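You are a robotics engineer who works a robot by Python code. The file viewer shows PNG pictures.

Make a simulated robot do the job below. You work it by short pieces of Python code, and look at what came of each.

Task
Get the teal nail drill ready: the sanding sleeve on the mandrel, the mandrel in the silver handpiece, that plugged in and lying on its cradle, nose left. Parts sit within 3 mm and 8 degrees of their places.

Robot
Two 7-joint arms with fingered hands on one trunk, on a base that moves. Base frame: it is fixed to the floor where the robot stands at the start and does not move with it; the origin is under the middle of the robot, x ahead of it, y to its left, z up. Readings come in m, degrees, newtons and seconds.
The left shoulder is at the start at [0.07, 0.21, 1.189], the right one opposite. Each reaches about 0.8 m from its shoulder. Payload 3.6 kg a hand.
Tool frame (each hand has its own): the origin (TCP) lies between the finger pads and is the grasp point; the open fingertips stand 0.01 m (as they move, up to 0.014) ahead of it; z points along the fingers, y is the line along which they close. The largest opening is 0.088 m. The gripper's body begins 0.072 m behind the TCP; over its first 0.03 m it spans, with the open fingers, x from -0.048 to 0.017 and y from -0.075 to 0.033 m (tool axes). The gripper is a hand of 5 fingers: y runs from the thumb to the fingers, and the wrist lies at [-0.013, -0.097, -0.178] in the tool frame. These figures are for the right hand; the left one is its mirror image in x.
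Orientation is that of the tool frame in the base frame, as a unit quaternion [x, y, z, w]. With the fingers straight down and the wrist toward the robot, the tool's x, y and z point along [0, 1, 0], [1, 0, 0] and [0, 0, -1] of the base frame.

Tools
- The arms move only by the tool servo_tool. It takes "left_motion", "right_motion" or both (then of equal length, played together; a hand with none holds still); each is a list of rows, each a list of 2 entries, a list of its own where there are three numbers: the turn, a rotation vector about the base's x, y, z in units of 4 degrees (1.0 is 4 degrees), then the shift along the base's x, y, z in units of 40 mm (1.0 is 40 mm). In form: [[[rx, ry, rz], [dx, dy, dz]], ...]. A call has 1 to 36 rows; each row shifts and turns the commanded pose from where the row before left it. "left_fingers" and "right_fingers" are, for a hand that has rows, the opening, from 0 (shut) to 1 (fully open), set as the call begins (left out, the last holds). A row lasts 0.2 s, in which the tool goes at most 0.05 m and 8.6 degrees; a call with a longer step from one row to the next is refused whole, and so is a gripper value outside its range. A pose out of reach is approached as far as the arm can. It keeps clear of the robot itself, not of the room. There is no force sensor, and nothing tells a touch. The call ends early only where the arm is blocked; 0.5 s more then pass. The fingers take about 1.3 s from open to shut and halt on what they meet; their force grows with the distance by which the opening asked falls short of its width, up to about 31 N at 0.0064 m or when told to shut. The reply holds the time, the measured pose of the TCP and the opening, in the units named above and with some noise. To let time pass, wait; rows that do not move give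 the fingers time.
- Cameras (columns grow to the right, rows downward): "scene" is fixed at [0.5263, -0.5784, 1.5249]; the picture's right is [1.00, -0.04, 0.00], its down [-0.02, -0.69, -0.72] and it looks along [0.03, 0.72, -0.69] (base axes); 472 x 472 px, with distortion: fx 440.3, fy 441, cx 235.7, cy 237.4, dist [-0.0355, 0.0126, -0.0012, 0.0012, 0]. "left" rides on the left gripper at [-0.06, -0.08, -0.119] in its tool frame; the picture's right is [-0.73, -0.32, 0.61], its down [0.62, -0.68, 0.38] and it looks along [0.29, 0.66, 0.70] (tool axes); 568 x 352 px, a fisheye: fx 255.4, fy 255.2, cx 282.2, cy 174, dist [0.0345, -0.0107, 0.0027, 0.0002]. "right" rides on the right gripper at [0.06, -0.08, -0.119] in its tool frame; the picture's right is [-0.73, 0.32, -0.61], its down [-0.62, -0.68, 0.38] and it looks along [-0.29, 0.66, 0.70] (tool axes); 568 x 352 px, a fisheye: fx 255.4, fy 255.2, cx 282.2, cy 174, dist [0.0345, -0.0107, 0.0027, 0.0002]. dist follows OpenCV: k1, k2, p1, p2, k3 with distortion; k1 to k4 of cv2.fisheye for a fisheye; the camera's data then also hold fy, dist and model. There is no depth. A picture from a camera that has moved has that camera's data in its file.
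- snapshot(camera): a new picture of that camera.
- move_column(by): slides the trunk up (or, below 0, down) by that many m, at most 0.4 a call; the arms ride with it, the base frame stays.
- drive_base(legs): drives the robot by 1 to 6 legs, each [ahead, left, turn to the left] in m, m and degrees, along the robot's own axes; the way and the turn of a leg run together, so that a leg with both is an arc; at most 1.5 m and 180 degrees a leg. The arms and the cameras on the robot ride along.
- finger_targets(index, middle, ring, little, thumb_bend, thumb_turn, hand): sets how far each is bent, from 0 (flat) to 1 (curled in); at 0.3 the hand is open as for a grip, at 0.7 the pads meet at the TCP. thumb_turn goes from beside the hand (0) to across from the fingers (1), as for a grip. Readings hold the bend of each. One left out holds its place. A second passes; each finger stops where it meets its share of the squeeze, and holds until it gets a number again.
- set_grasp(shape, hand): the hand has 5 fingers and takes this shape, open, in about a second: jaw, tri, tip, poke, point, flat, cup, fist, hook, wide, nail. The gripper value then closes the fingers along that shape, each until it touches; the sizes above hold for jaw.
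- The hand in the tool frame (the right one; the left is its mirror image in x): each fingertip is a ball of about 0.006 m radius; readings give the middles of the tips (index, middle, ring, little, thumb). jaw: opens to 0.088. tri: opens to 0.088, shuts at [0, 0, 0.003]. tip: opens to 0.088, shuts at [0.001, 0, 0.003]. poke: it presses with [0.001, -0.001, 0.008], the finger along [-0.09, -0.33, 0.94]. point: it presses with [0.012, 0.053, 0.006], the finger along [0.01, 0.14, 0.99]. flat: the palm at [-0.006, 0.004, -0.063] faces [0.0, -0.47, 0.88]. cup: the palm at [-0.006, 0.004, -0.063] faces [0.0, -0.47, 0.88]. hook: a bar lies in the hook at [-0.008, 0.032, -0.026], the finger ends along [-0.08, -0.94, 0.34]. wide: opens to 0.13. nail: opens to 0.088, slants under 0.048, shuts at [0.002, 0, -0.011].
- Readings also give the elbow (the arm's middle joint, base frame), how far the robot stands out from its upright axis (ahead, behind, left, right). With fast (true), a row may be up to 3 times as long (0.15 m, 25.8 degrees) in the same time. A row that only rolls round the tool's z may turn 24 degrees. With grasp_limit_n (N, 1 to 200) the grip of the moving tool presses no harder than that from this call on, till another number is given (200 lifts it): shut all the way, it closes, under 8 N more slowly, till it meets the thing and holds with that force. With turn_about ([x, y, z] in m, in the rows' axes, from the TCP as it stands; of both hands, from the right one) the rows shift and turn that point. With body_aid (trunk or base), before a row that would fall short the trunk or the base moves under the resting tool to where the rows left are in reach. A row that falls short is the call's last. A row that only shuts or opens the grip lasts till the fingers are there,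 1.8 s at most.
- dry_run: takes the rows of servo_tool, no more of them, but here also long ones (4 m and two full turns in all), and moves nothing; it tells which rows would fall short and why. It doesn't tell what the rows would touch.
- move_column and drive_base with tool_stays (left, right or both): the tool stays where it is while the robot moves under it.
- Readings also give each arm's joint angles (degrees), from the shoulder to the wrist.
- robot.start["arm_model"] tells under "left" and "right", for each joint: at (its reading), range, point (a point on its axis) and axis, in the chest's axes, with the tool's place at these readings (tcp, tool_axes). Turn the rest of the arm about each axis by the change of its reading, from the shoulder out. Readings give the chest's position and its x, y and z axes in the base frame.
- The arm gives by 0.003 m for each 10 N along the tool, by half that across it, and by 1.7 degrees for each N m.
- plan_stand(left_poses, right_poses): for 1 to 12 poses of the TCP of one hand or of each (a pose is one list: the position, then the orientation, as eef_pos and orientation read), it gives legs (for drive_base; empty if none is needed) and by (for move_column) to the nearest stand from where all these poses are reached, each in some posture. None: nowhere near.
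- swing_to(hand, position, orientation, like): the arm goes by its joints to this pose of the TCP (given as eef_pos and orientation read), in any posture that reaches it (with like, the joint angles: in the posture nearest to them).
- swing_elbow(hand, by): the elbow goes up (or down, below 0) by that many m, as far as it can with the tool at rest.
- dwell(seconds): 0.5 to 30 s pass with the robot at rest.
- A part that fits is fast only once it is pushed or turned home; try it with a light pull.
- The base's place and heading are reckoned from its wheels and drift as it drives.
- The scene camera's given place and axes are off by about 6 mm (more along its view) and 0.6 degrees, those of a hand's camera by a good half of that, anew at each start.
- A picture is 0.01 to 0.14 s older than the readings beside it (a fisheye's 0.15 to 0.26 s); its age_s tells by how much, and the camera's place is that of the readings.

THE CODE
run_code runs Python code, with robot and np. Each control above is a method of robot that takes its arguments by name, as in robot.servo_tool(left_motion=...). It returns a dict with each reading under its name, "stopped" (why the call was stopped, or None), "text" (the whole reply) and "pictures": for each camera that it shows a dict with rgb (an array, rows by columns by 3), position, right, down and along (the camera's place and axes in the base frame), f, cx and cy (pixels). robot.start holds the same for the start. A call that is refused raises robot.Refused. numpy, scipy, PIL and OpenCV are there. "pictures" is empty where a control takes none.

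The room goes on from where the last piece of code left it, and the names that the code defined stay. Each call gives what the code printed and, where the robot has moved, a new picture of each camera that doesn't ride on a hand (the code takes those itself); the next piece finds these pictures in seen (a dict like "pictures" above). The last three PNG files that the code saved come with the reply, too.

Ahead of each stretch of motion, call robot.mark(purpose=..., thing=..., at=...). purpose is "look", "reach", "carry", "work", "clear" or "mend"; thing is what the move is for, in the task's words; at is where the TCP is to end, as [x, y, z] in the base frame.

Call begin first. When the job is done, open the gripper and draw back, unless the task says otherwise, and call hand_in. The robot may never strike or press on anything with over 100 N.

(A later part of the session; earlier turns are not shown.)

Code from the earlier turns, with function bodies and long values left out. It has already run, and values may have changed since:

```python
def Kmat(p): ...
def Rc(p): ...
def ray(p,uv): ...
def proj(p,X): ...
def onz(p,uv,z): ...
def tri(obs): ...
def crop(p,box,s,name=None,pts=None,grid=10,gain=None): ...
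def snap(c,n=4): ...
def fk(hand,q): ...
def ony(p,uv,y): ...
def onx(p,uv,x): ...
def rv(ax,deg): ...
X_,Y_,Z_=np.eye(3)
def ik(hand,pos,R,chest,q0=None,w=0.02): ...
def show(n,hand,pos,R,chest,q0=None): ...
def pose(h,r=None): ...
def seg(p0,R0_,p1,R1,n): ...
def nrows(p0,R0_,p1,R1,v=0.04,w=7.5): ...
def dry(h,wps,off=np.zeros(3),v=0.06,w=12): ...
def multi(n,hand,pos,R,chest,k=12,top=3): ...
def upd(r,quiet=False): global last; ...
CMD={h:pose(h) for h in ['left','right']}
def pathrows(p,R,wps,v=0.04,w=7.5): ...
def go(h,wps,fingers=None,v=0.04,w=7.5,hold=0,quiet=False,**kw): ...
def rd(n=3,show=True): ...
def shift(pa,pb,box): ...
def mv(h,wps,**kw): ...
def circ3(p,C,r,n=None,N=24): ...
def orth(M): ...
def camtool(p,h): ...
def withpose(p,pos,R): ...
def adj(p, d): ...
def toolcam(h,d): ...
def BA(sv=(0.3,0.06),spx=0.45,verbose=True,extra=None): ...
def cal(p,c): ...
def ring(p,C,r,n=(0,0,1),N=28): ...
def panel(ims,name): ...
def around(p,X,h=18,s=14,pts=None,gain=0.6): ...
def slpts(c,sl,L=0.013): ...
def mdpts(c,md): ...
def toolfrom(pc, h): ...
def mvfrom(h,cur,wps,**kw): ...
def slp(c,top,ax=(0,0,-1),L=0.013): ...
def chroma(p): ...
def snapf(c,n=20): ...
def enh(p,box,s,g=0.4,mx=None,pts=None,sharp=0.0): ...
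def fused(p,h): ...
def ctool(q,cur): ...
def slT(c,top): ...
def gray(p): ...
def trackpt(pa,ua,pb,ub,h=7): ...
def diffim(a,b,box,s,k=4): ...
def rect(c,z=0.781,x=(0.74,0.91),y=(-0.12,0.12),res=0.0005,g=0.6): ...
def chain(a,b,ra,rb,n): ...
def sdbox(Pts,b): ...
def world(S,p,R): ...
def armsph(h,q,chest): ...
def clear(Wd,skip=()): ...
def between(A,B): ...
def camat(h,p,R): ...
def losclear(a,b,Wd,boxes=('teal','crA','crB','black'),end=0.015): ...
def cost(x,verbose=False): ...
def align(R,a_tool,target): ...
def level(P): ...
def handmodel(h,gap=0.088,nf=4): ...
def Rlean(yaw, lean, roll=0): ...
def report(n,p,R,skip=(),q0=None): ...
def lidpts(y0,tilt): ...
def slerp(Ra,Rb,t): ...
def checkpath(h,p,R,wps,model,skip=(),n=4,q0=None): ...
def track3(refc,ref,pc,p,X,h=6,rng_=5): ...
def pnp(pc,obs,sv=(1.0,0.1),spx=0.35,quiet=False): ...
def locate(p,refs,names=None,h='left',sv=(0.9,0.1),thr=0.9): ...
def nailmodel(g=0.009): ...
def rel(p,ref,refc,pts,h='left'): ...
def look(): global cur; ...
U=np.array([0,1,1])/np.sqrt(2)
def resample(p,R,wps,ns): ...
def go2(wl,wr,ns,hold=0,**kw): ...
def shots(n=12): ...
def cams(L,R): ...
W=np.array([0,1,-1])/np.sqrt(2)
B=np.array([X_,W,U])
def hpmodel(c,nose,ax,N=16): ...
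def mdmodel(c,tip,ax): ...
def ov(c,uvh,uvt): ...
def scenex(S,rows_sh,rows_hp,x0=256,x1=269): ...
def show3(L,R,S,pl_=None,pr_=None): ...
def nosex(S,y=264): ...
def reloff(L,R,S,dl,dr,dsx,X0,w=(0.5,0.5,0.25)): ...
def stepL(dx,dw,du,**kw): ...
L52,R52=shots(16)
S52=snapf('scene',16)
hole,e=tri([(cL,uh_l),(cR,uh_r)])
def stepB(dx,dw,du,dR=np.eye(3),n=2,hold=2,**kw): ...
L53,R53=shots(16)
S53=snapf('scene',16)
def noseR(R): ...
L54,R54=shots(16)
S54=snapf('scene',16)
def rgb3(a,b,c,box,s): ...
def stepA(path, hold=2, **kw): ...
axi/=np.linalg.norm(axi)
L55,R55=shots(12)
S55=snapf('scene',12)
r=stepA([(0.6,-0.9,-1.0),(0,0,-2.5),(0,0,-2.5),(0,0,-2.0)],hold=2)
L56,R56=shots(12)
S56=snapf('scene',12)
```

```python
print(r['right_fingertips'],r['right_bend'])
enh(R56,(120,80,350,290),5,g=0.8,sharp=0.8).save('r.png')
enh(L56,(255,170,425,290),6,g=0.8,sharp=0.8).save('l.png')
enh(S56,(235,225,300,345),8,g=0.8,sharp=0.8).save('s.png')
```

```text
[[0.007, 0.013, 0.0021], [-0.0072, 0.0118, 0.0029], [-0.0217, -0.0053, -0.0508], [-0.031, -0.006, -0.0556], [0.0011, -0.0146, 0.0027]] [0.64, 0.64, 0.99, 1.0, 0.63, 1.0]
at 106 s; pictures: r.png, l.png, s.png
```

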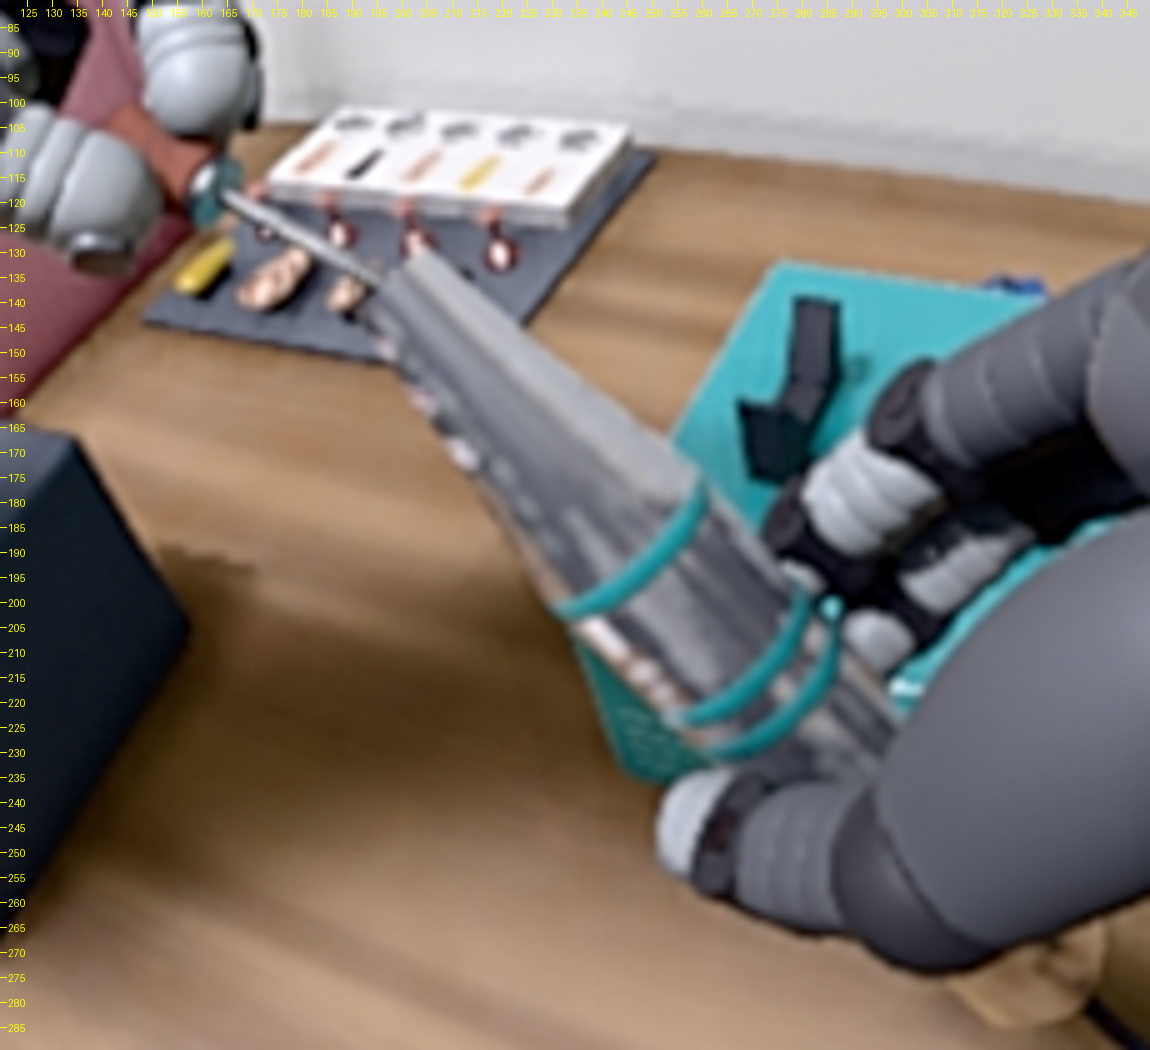

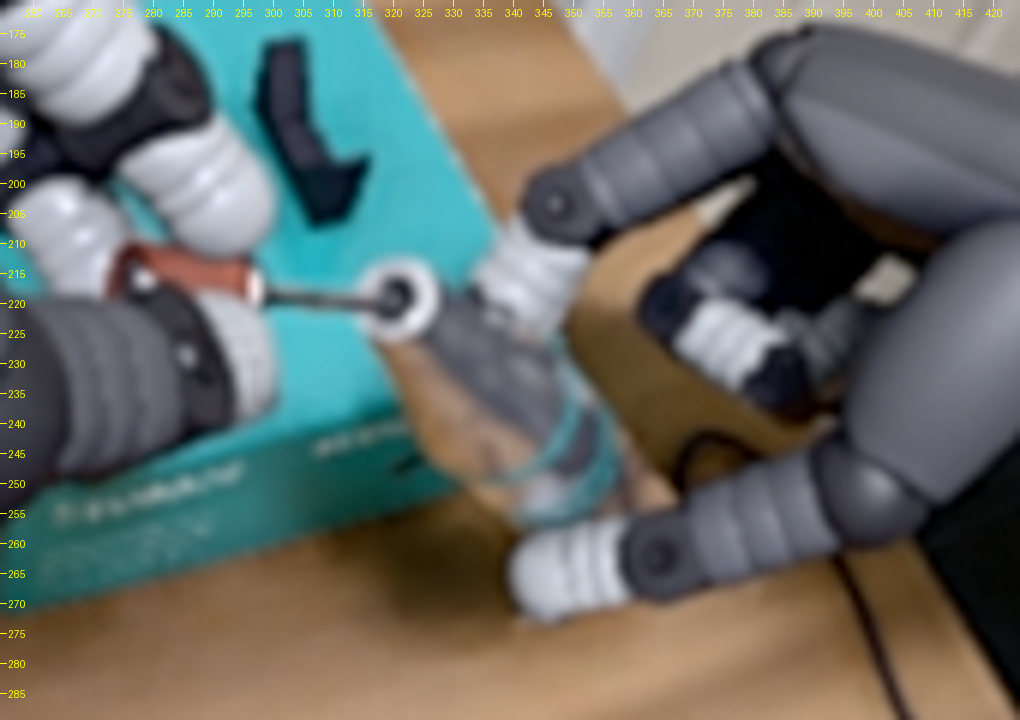

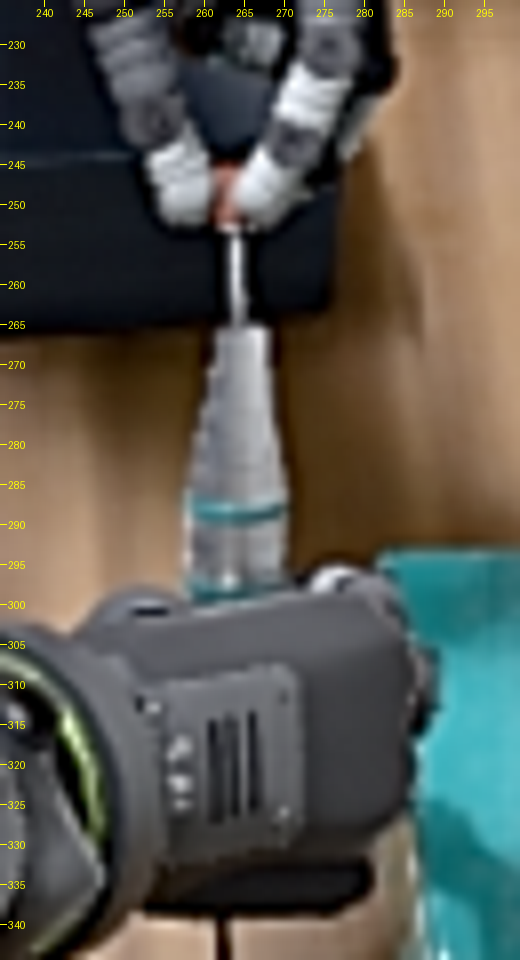

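```python
robot.mark(purpose='mend',thing='firm up the grip on the silver handpiece, mandrel drawn back',at=[round(float(x),3) for x in CMD['left'][0]+0.008*U])
r=stepA([(0,0,6.0),(0,0,3.0)],hold=4,right_fingers=0.0)
print(r['time'],r['right_fingertips'],r['right_bend'])
L57,R57=shots(8);S57=snapf('scene',8);print(nosex(S57,270))
enh(R57,(120,80,350,290),5,g=0.8,sharp=0.8).save('r.png')
enh(L57,(255,170,425,290),6,g=0.8,sharp=0.8).save('l.png')
enh(S57,(235,225,300,345),8,g=0.8,sharp=0.8).save('s.png')
```

```text
left stopped None pos [ 0.5904 -0.0253  0.9752] err mm [-0.9  0.6 -1.2] deg [-0.06  0.19 -0.05] gap 0.0042 q [92.1, 54.8, -93.8, 130.2, 51.4, -42.2, 109.3]
right stopped None pos [ 0.59   -0.0976  0.8954] err mm [0.  2.4 0.4] deg [ 0.23 -0.06  0.15] gap 0.0014 q [95.5, 52.9, -114.6, 128.8, 24.7, -34.0, 128.9]
107.9 [[0.006, 0.0046, 0.0023], [-0.0081, -0.0052, -0.0024], [-0.0204, -0.0045, -0.0549], [-0.0314, -0.0034, -0.0602], [0.0, 0.0049, -0.0031]] [0.7, 0.75, 1.0, 1.0, 0.74, 1.0]
262.46644397206194
at 108 s; pictures: scene, r.png, l.png, s.png
```

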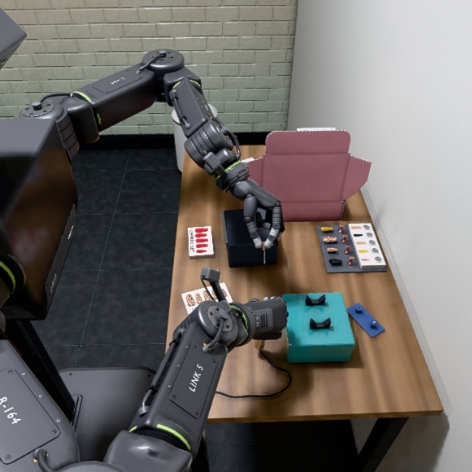

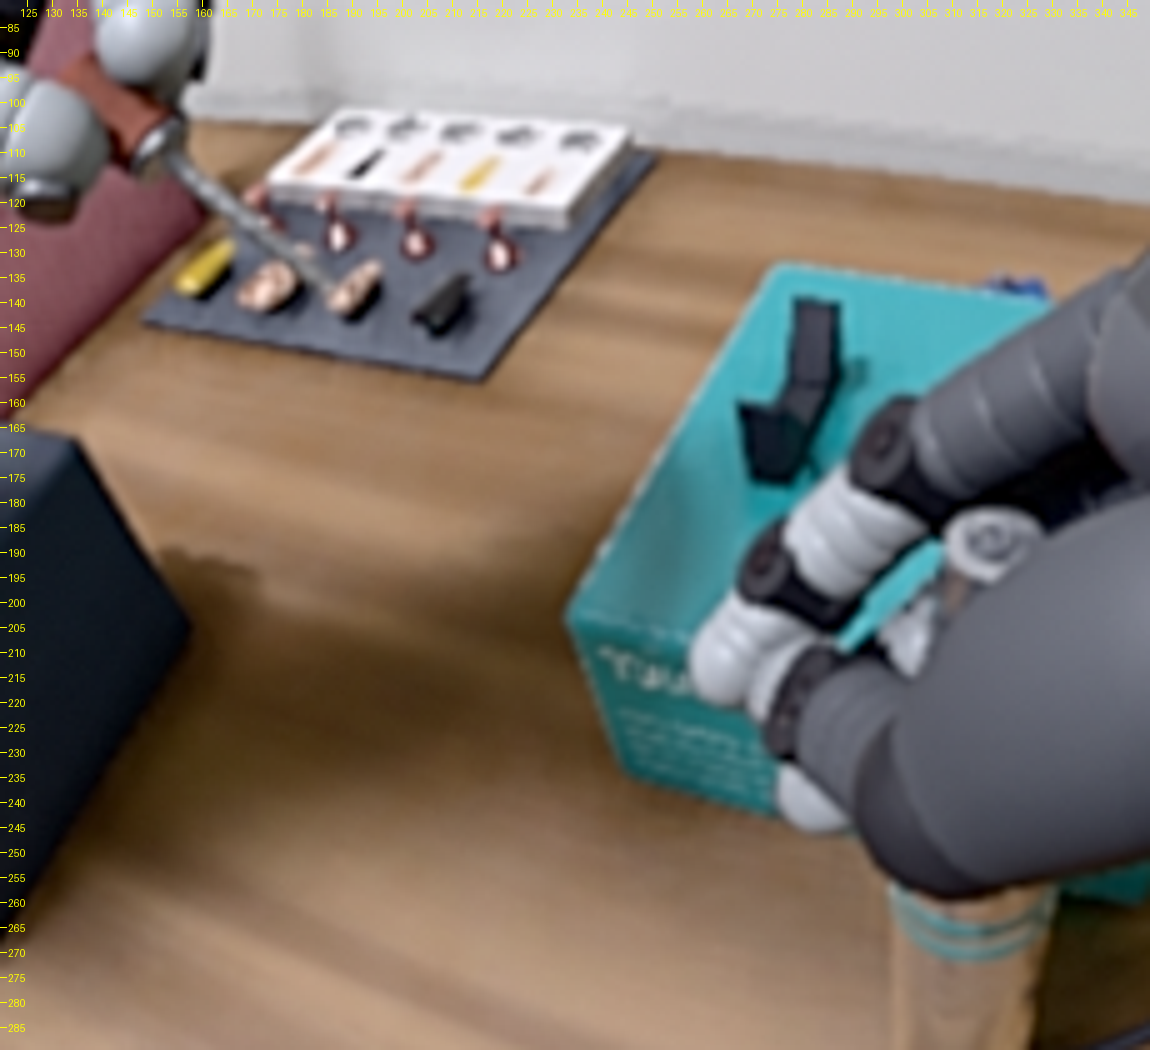

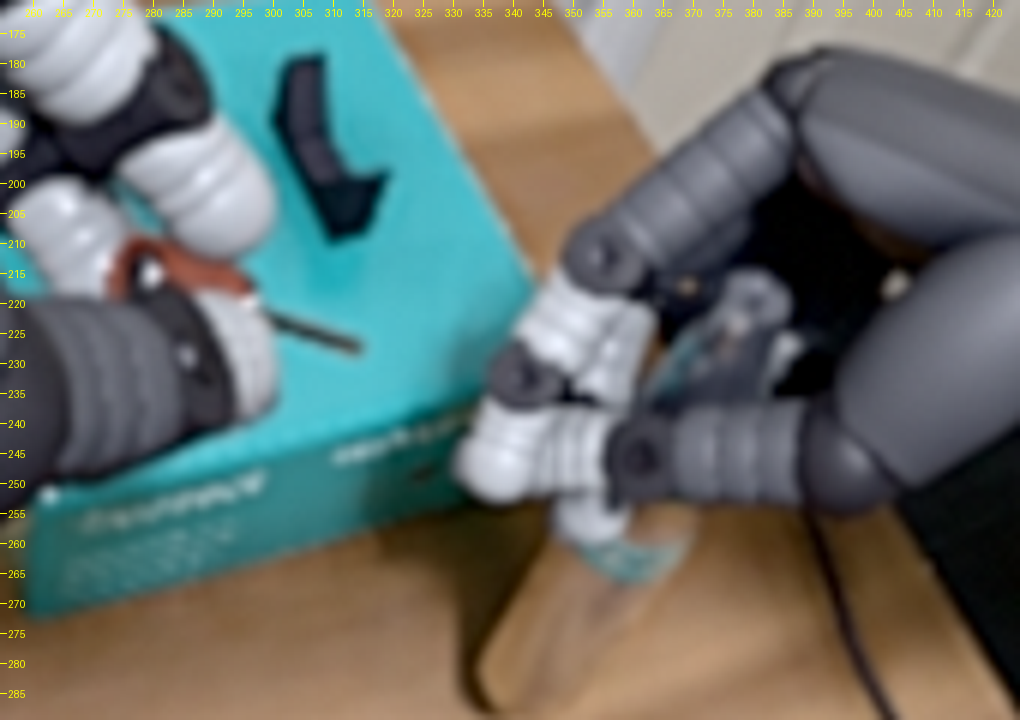

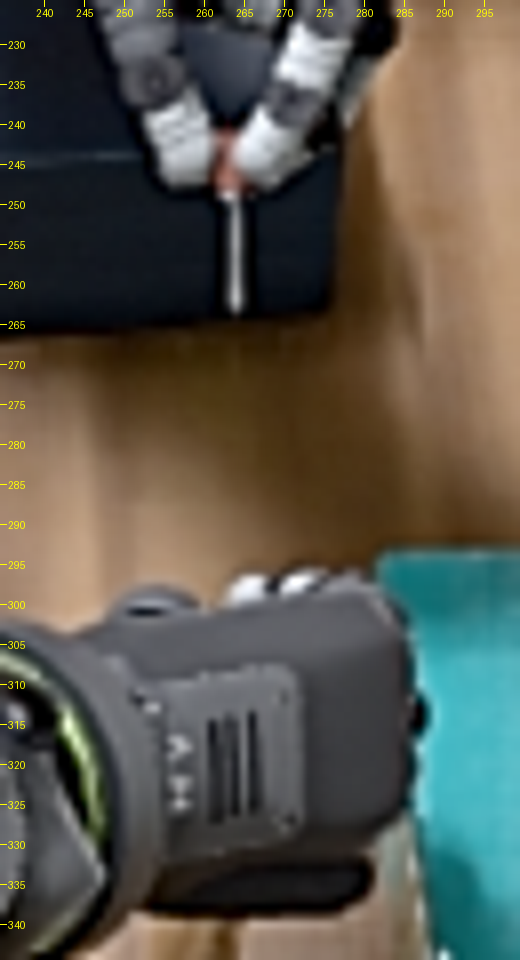

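```python
L58,R58=shots(16);S58=snapf('scene',16)
enh(R58,(230,140,430,352),5,g=0.7,sharp=0.8).save('r.png')
enh(L58,(300,170,470,352),6,g=0.6,sharp=0.8).save('l.png')
enh(S58,(180,270,320,420),7,g=0.7,sharp=0.8).save('s.png')
print(np.abs(L58['f32']-L57['f32']).mean(),np.abs(S58['f32']-S57['f32'])[330:380,240:290].mean())
```

```text
2.9713740688687045 0.259175
at 108 s; pictures: r.png, l.png, s.png
```

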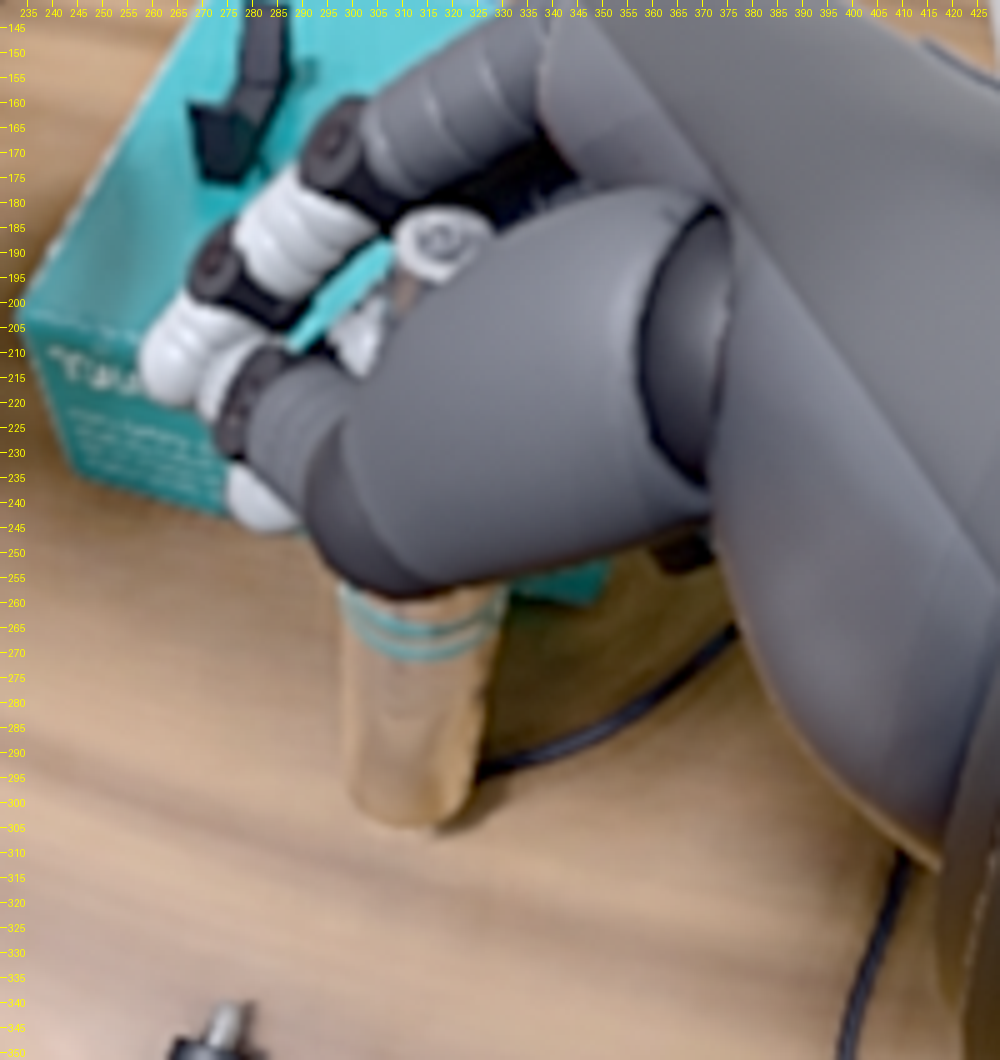

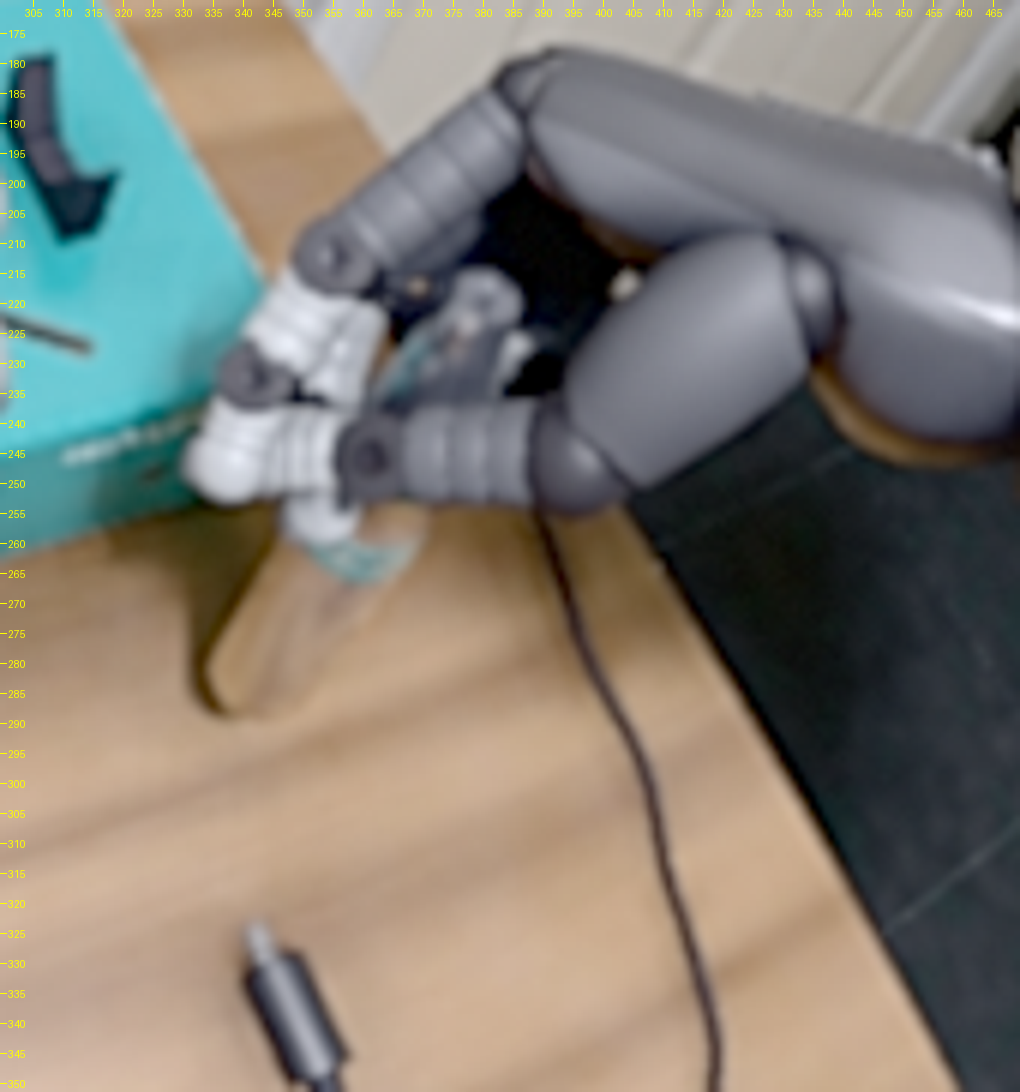

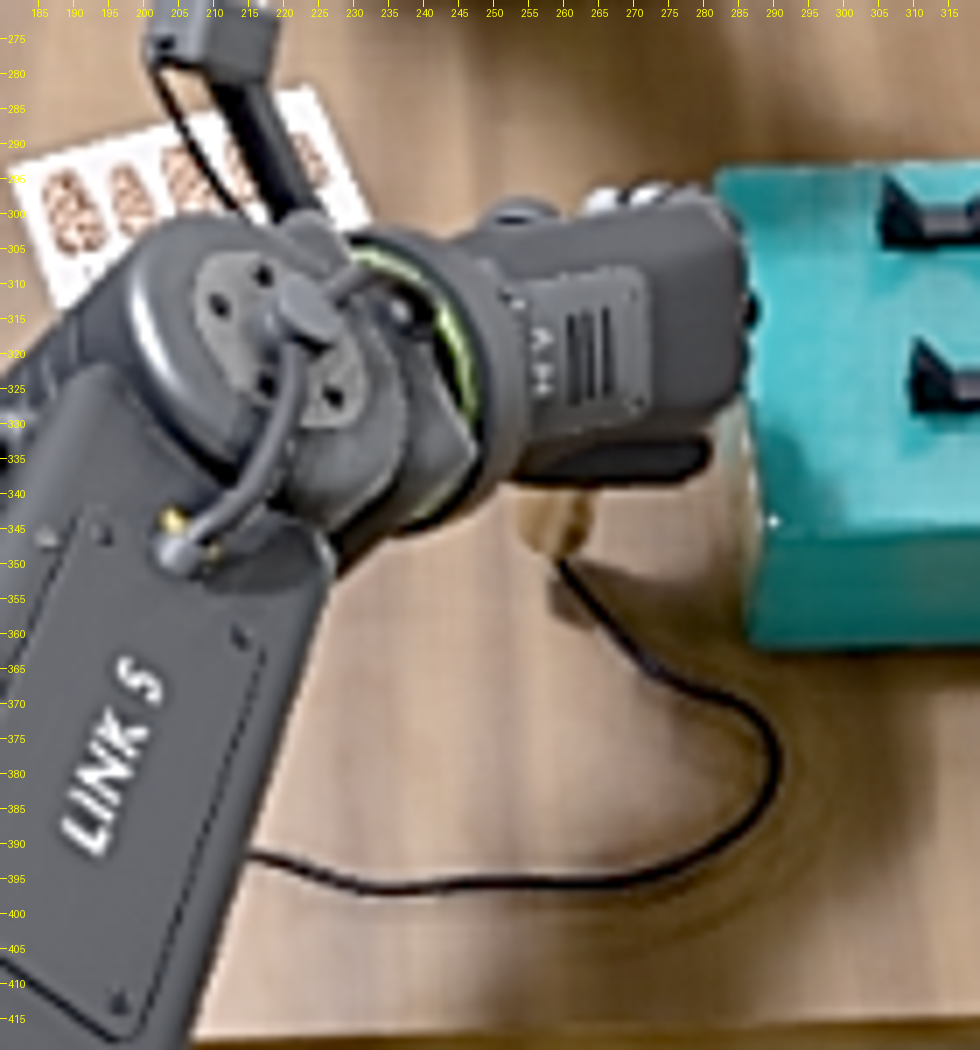

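```python
cL,cR=cams(L58,R58);cS=cal(S58,'scene')
nose,e=tri([(cL,(381,219)),(cR,(317.3,188.3))]);print('nose',nose,e)
tail,e=tri([(cL,(340.5,280.5)),(cR,(311.5,294)),(cS,(258.8,345))]);print('tail',tail,e)
ax=(nose-tail);print(np.linalg.norm(ax));ax/=np.linalg.norm(ax);print(ax)
pR,RRm=toolfrom(cR,'right');print('tool',pR,'nose in tool',RRm.T@(nose-pR),'tail',RRm.T@(tail-pR),'axis',RRm.T@ax)
def hpfull(c,nose,ax,N=16):
    return np.vstack([ring(c,nose-s*ax,r_,ax,N) for s,r_ in [(0,0.0049),(0.0385,0.0106),(0.058,0.011),(0.063,0.011),(0.131,0.0095)]])
enh(R58,(260,160,380,320),6,g=0.7,sharp=0.8,pts=hpfull(cR,nose,ax)).save('r.png')
enh(L58,(315,195,415,300),9,g=0.6,sharp=0.8,pts=hpfull(cL,nose,ax)).save('l.png')
enh(S58,(235,290,300,375),11,g=0.7,sharp=0.8,pts=hpfull(cS,nose,ax)).save('s.png')
```

```text
nose [ 0.592  -0.1236  0.931 ] [[0.0, -0.2], [-0.2, 0.4]]
tail [ 0.5843 -0.1234  0.8015] [[0.9, 1.3], [-0.4, -1.0], [0.7, 0.1]]
0.12978956479888462
[ 0.0591 -0.0011  0.9982]
tool [ 0.5892 -0.0982  0.8944] nose in tool [ 0.0081  0.0027 -0.0438] tail [-0.0836 -0.0051  0.0476] axis [ 0.707   0.0603 -0.7046]
at 108 s; pictures: r.png, l.png, s.png
```

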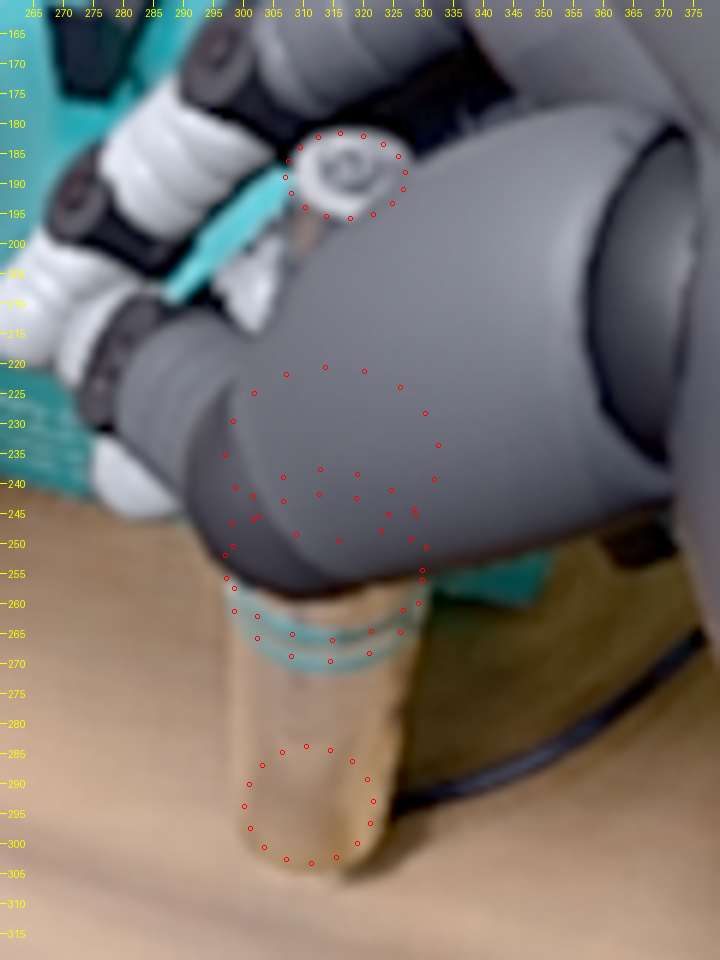

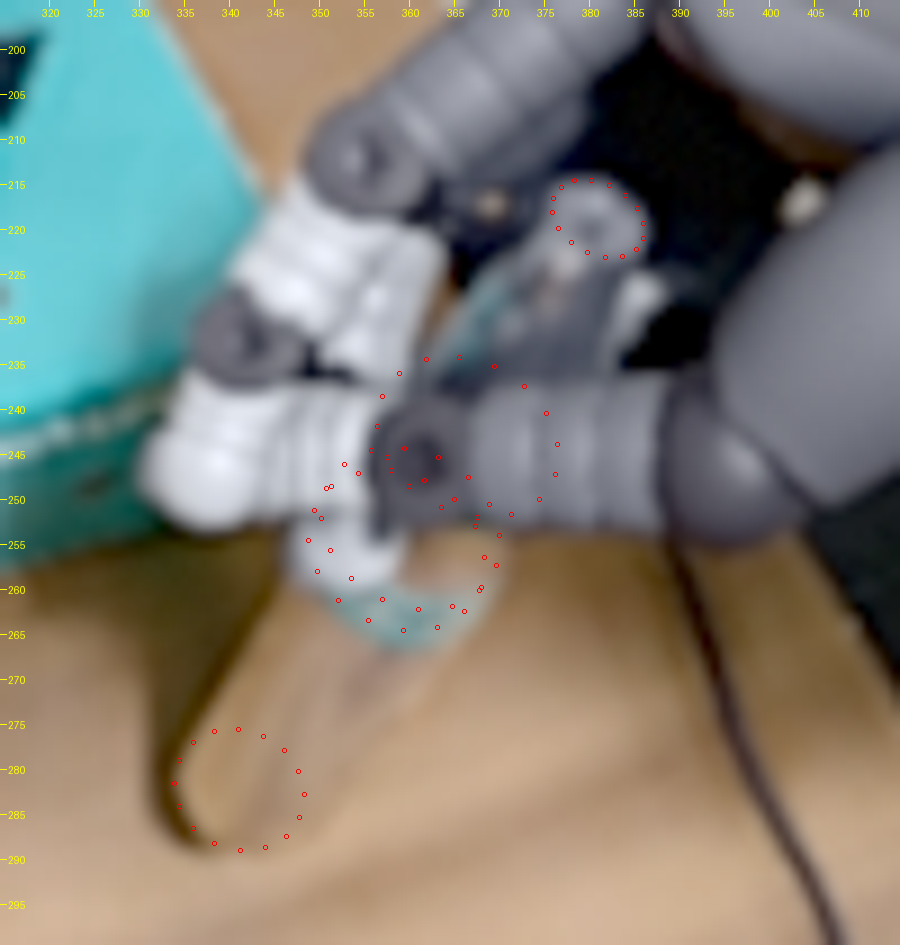

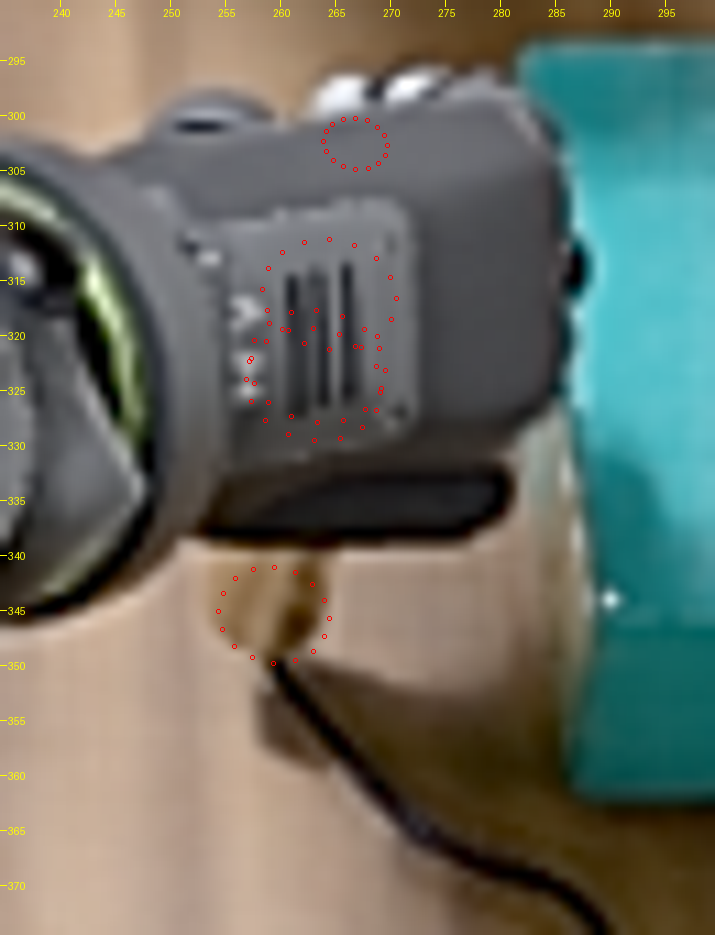

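```python
robot.mark(purpose='mend',thing='stand the slipped silver handpiece on its tail',at=[0.567,-0.10,0.878])
pr,Rr=CMD['right'];pl,Rl=CMD['left']
r=go2([(pl,Rl),(pl,Rl)],[(pr+[-0.021,0,-0.010],Rr),(pr+[-0.023,0,-0.017],Rr)],[4,2],hold=2)
print(r['time'],r['right_fingertips'],r['right_bend'])
L59,R59=shots(10);S59=snapf('scene',10)
cL,cR=cams(L59,R59);cS=cal(S59,'scene');p2,R2=toolfrom(cR,'right')
noseH=RRm.T@(nose-pR);axH=RRm.T@ax
n2=p2+R2@noseH;a2=R2@axH;print(n2,n2-0.131*a2)
enh(R59,(260,160,400,330),6,g=0.7,sharp=0.8,pts=hpfull(cR,n2,a2)).save('r.png')
enh(L59,(315,200,435,330),8,g=0.6,sharp=0.8,pts=hpfull(cL,n2,a2)).save('l.png')
enh(S59,(215,290,300,400),9,g=0.7,sharp=0.8,pts=hpfull(cS,n2,a2)).save('s.png')
```

```text
left stopped None pos [ 0.59   -0.0253  0.9752] err mm [-1.3  0.6 -1.2] deg [-0.06  0.19 -0.05] gap 0.0042 q [91.9, 54.8, -93.9, 130.1, 51.2, -42.1, 109.3]
right stopped None pos [ 0.5676 -0.0983  0.8791] err mm [0.6 1.7 1.1] deg [-0.21 -0.71  0.23] gap 0.0001 q [91.8, 54.3, -114.8, 132.5, 17.8, -37.2, 131.9]
109.7 [[0.0053, -0.0033, -0.0003], [-0.0079, -0.0072, -0.003], [-0.0213, -0.003, -0.056], [-0.0314, -0.0034, -0.0602], [0.0008, 0.01, -0.0042]] [0.74, 0.75, 1.0, 1.0, 0.81, 1.0]
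[ 0.5686 -0.1248  0.9159] [ 0.5621 -0.1256  0.785 ]
at 110 s; pictures: scene, r.png, l.png, s.png
```

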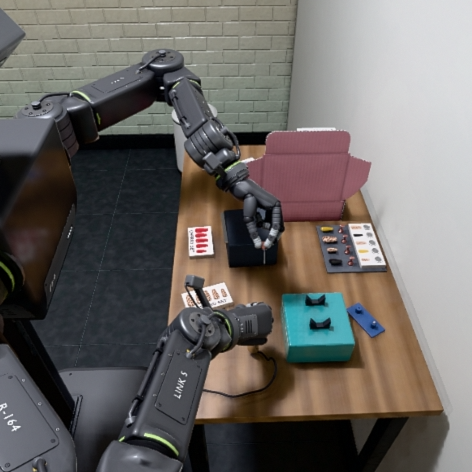

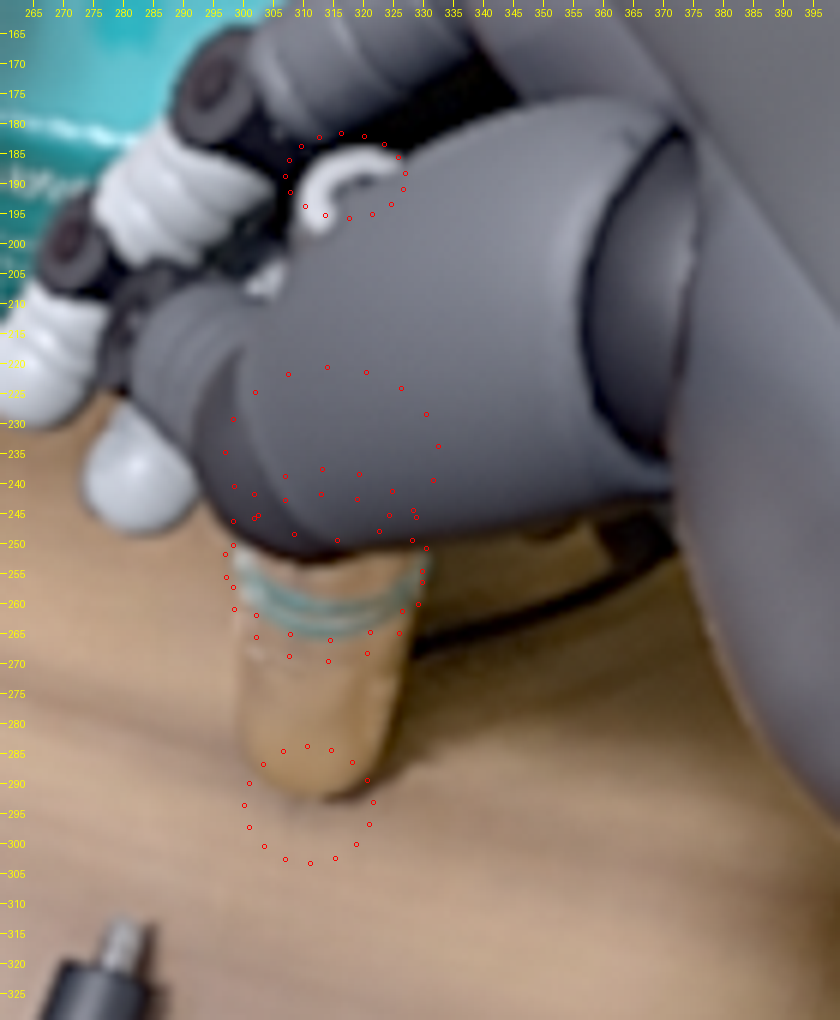

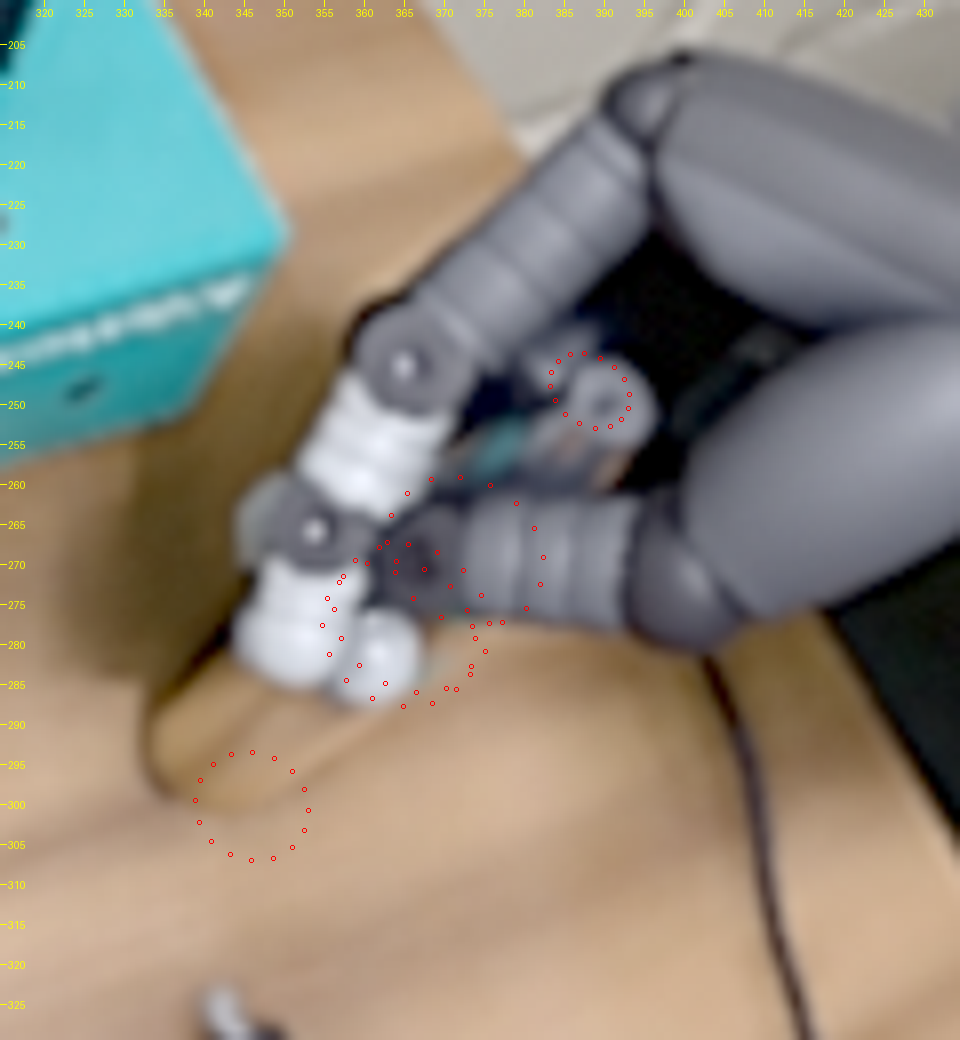

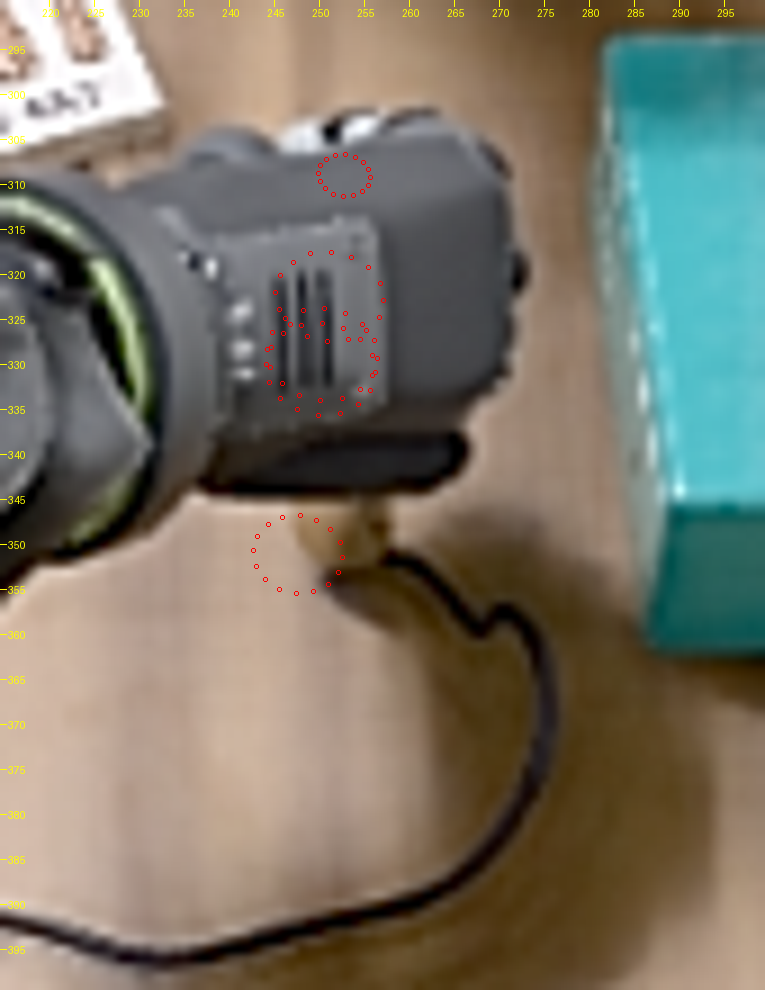

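```python
L59,R59=shots(20);S59=snapf('scene',20)
cL,cR=cams(L59,R59);cS=cal(S59,'scene');pR,RRm=toolfrom(cR,'right')
nose,e=tri([(cL,(390.5,250)),(cR,(319.5,192))]);print('nose',nose,e)
tail,e=tri([(cL,(340.5,293)),(cR,(311.5,282.5)),(cS,(252.8,348.7))]);print('tail',tail,e)
ax=(nose-tail);print(np.linalg.norm(ax));ax/=np.linalg.norm(ax);print(ax)
print('tool',pR,'nose in tool',RRm.T@(nose-pR),'tail',RRm.T@(tail-pR),'axis',RRm.T@ax)
enh(R59,(260,160,400,330),6,g=0.5,sharp=0.8,pts=hpfull(cR,nose,ax)).save('r.png')
enh(L59,(315,200,435,330),8,g=0.45,sharp=0.8,pts=hpfull(cL,nose,ax)).save('l.png')
enh(S59,(230,330,290,385),14,g=0.7,sharp=0.8,pts=np.vstack([hpfull(cS,nose,ax),proj(cS,[[tail[0],tail[1],0.78]]*2)])).save('s.png')
```

```text
nose [ 0.5666 -0.1263  0.9157] [[0.1, -0.3], [-0.3, 0.4]]
tail [ 0.5725 -0.1225  0.787 ] [[0.5, 0.6], [-0.6, -0.9], [0.2, 0.3]]
0.12891100026931948
[-0.0461 -0.0301  0.9985]
tool [ 0.5662 -0.0998  0.879 ] nose in tool [ 0.007   0.0007 -0.0448] tail [-0.081   0.0053  0.0494] axis [ 0.6821 -0.0353 -0.7304]
at 110 s; pictures: r.png, l.png, s.png
```

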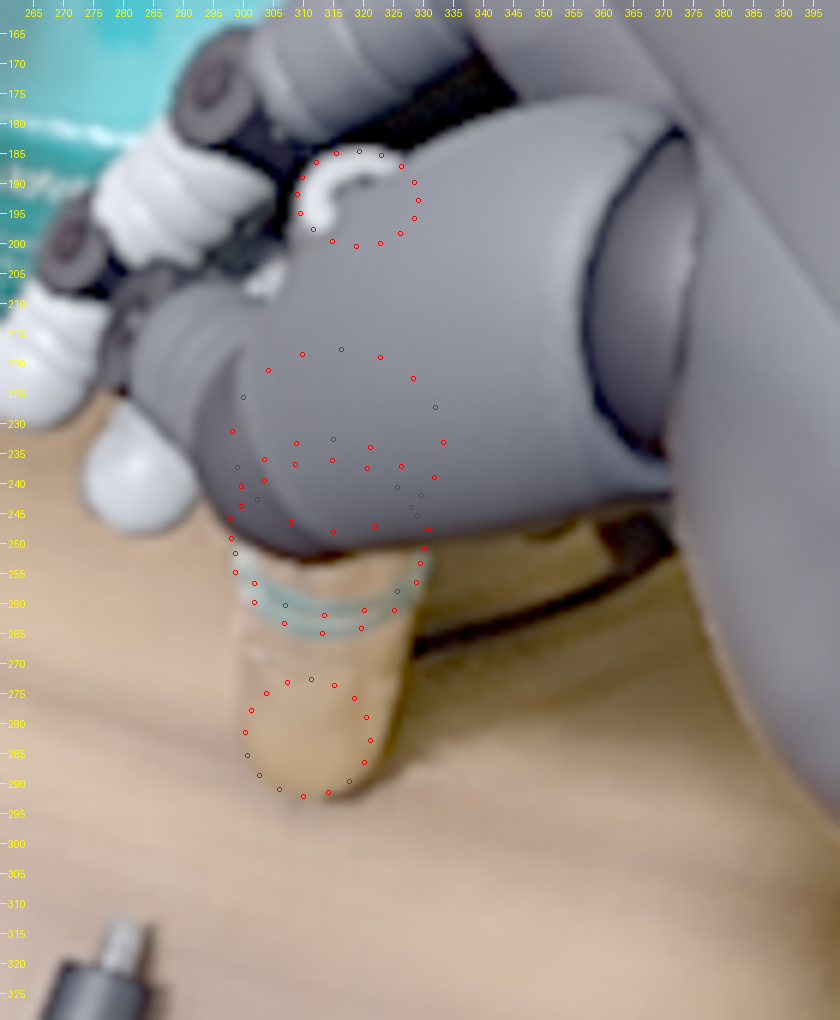

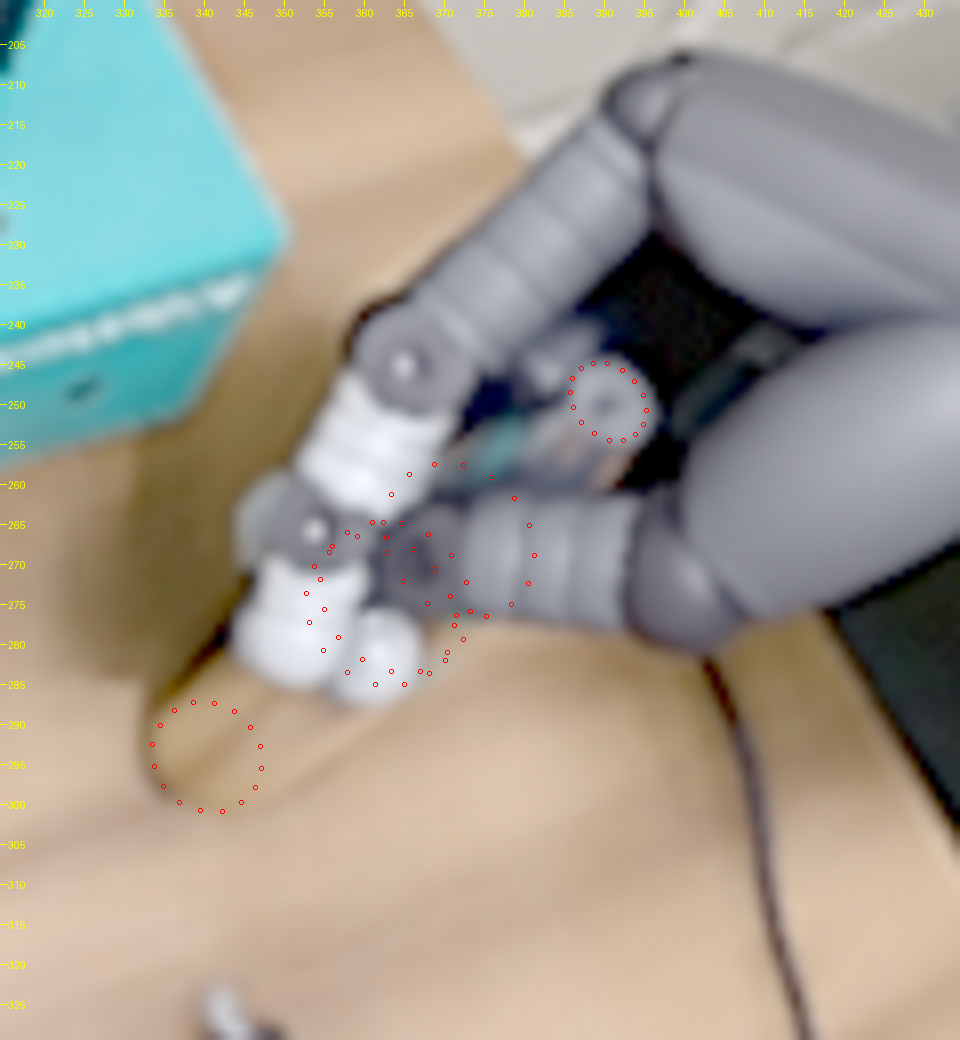

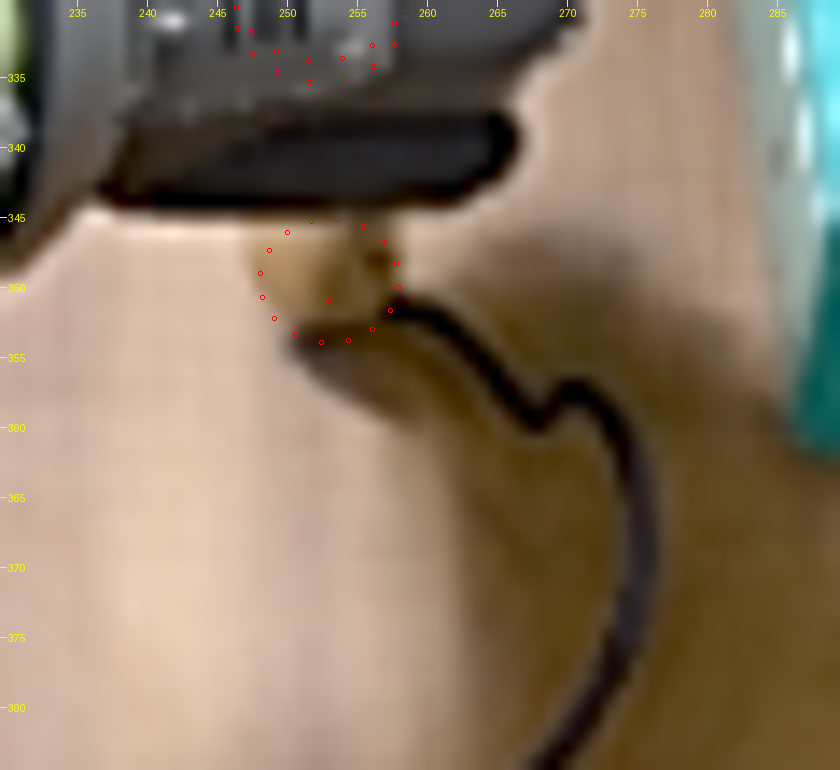

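```python
pr,Rr=CMD['right'];pl,Rl=CMD['left']
robot.mark(purpose='mend',thing='slide the hand down the standing silver handpiece',at=[round(float(x),3) for x in pr+[0.004,0.006,-0.052]])
p1=pr+[0.001,0.001,-0.0045];p2=pr+[0.004,0.0085,-0.006]
r=go2([(pl,Rl)]*2,[(p1,Rr),(p2,Rr)],[1,2],hold=0)
print(r['right_fingertips'],r['right_bend'])
r=go2([(pl,Rl)]*2,[(p2,Rr),(p2+[0,-0.0005,-0.015],Rr)],[2,3],hold=2,right_fingers=0.06)
print(r['time'],r['right_fingertips'],r['right_bend'])
L60,R60=shots(12);S60=snapf('scene',12)
enh(R60,(240,100,400,330),5,g=0.6,sharp=0.8).save('r.png')
enh(L60,(305,200,435,330),8,g=0.55,sharp=0.8).save('l.png')
enh(S60,(215,280,300,400),9,g=0.7,sharp=0.8).save('s.png')
```

```text
left stopped None pos [ 0.5909 -0.0254  0.9762] err mm [-0.4  0.5 -0.2] deg [-0.06  0.19 -0.05] gap 0.0042 q [91.9, 54.7, -93.9, 130.0, 51.3, -42.1, 109.2]
right stopped None pos [ 0.5705 -0.0922  0.8766] err mm [-0.5 -0.7  4.6] deg [-0.83 -0.75  0.13] gap 0.0001 q [91.2, 52.3, -114.3, 131.4, 18.0, -38.2, 131.9]
[[0.0053, -0.0033, -0.0003], [-0.0079, -0.0072, -0.003], [-0.0213, -0.003, -0.056], [-0.0314, -0.0034, -0.0602], [0.0007, 0.009, -0.0039]] [0.74, 0.76, 1.0, 1.0, 0.81, 1.0]
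left stopped None pos [ 0.5914 -0.0254  0.9764] err mm [ 0.1  0.5 -0. ] deg [-0.06  0.19 -0.05] gap 0.0042 q [91.9, 54.6, -93.9, 129.7, 51.3, -42.0, 109.1]
right stopped None pos [ 0.5702 -0.0921  0.8653] err mm [-0.8 -0.1  8.3] deg [-0.61 -0.67  0.34] gap 0.0056 q [88.2, 51.9, -113.6, 130.0, 15.4, -37.7, 132.5]
114.1 [[0.0049, -0.0042, -0.0007], [-0.0076, 0.0005, -0.0024], [-0.0216, -0.0068, -0.0477], [-0.031, -0.0068, -0.0517], [0.0013, 0.0055, -0.0024]] [0.74, 0.73, 0.94, 0.96, 0.79, 1.0]
at 114 s; pictures: scene, r.png, l.png, s.png
```

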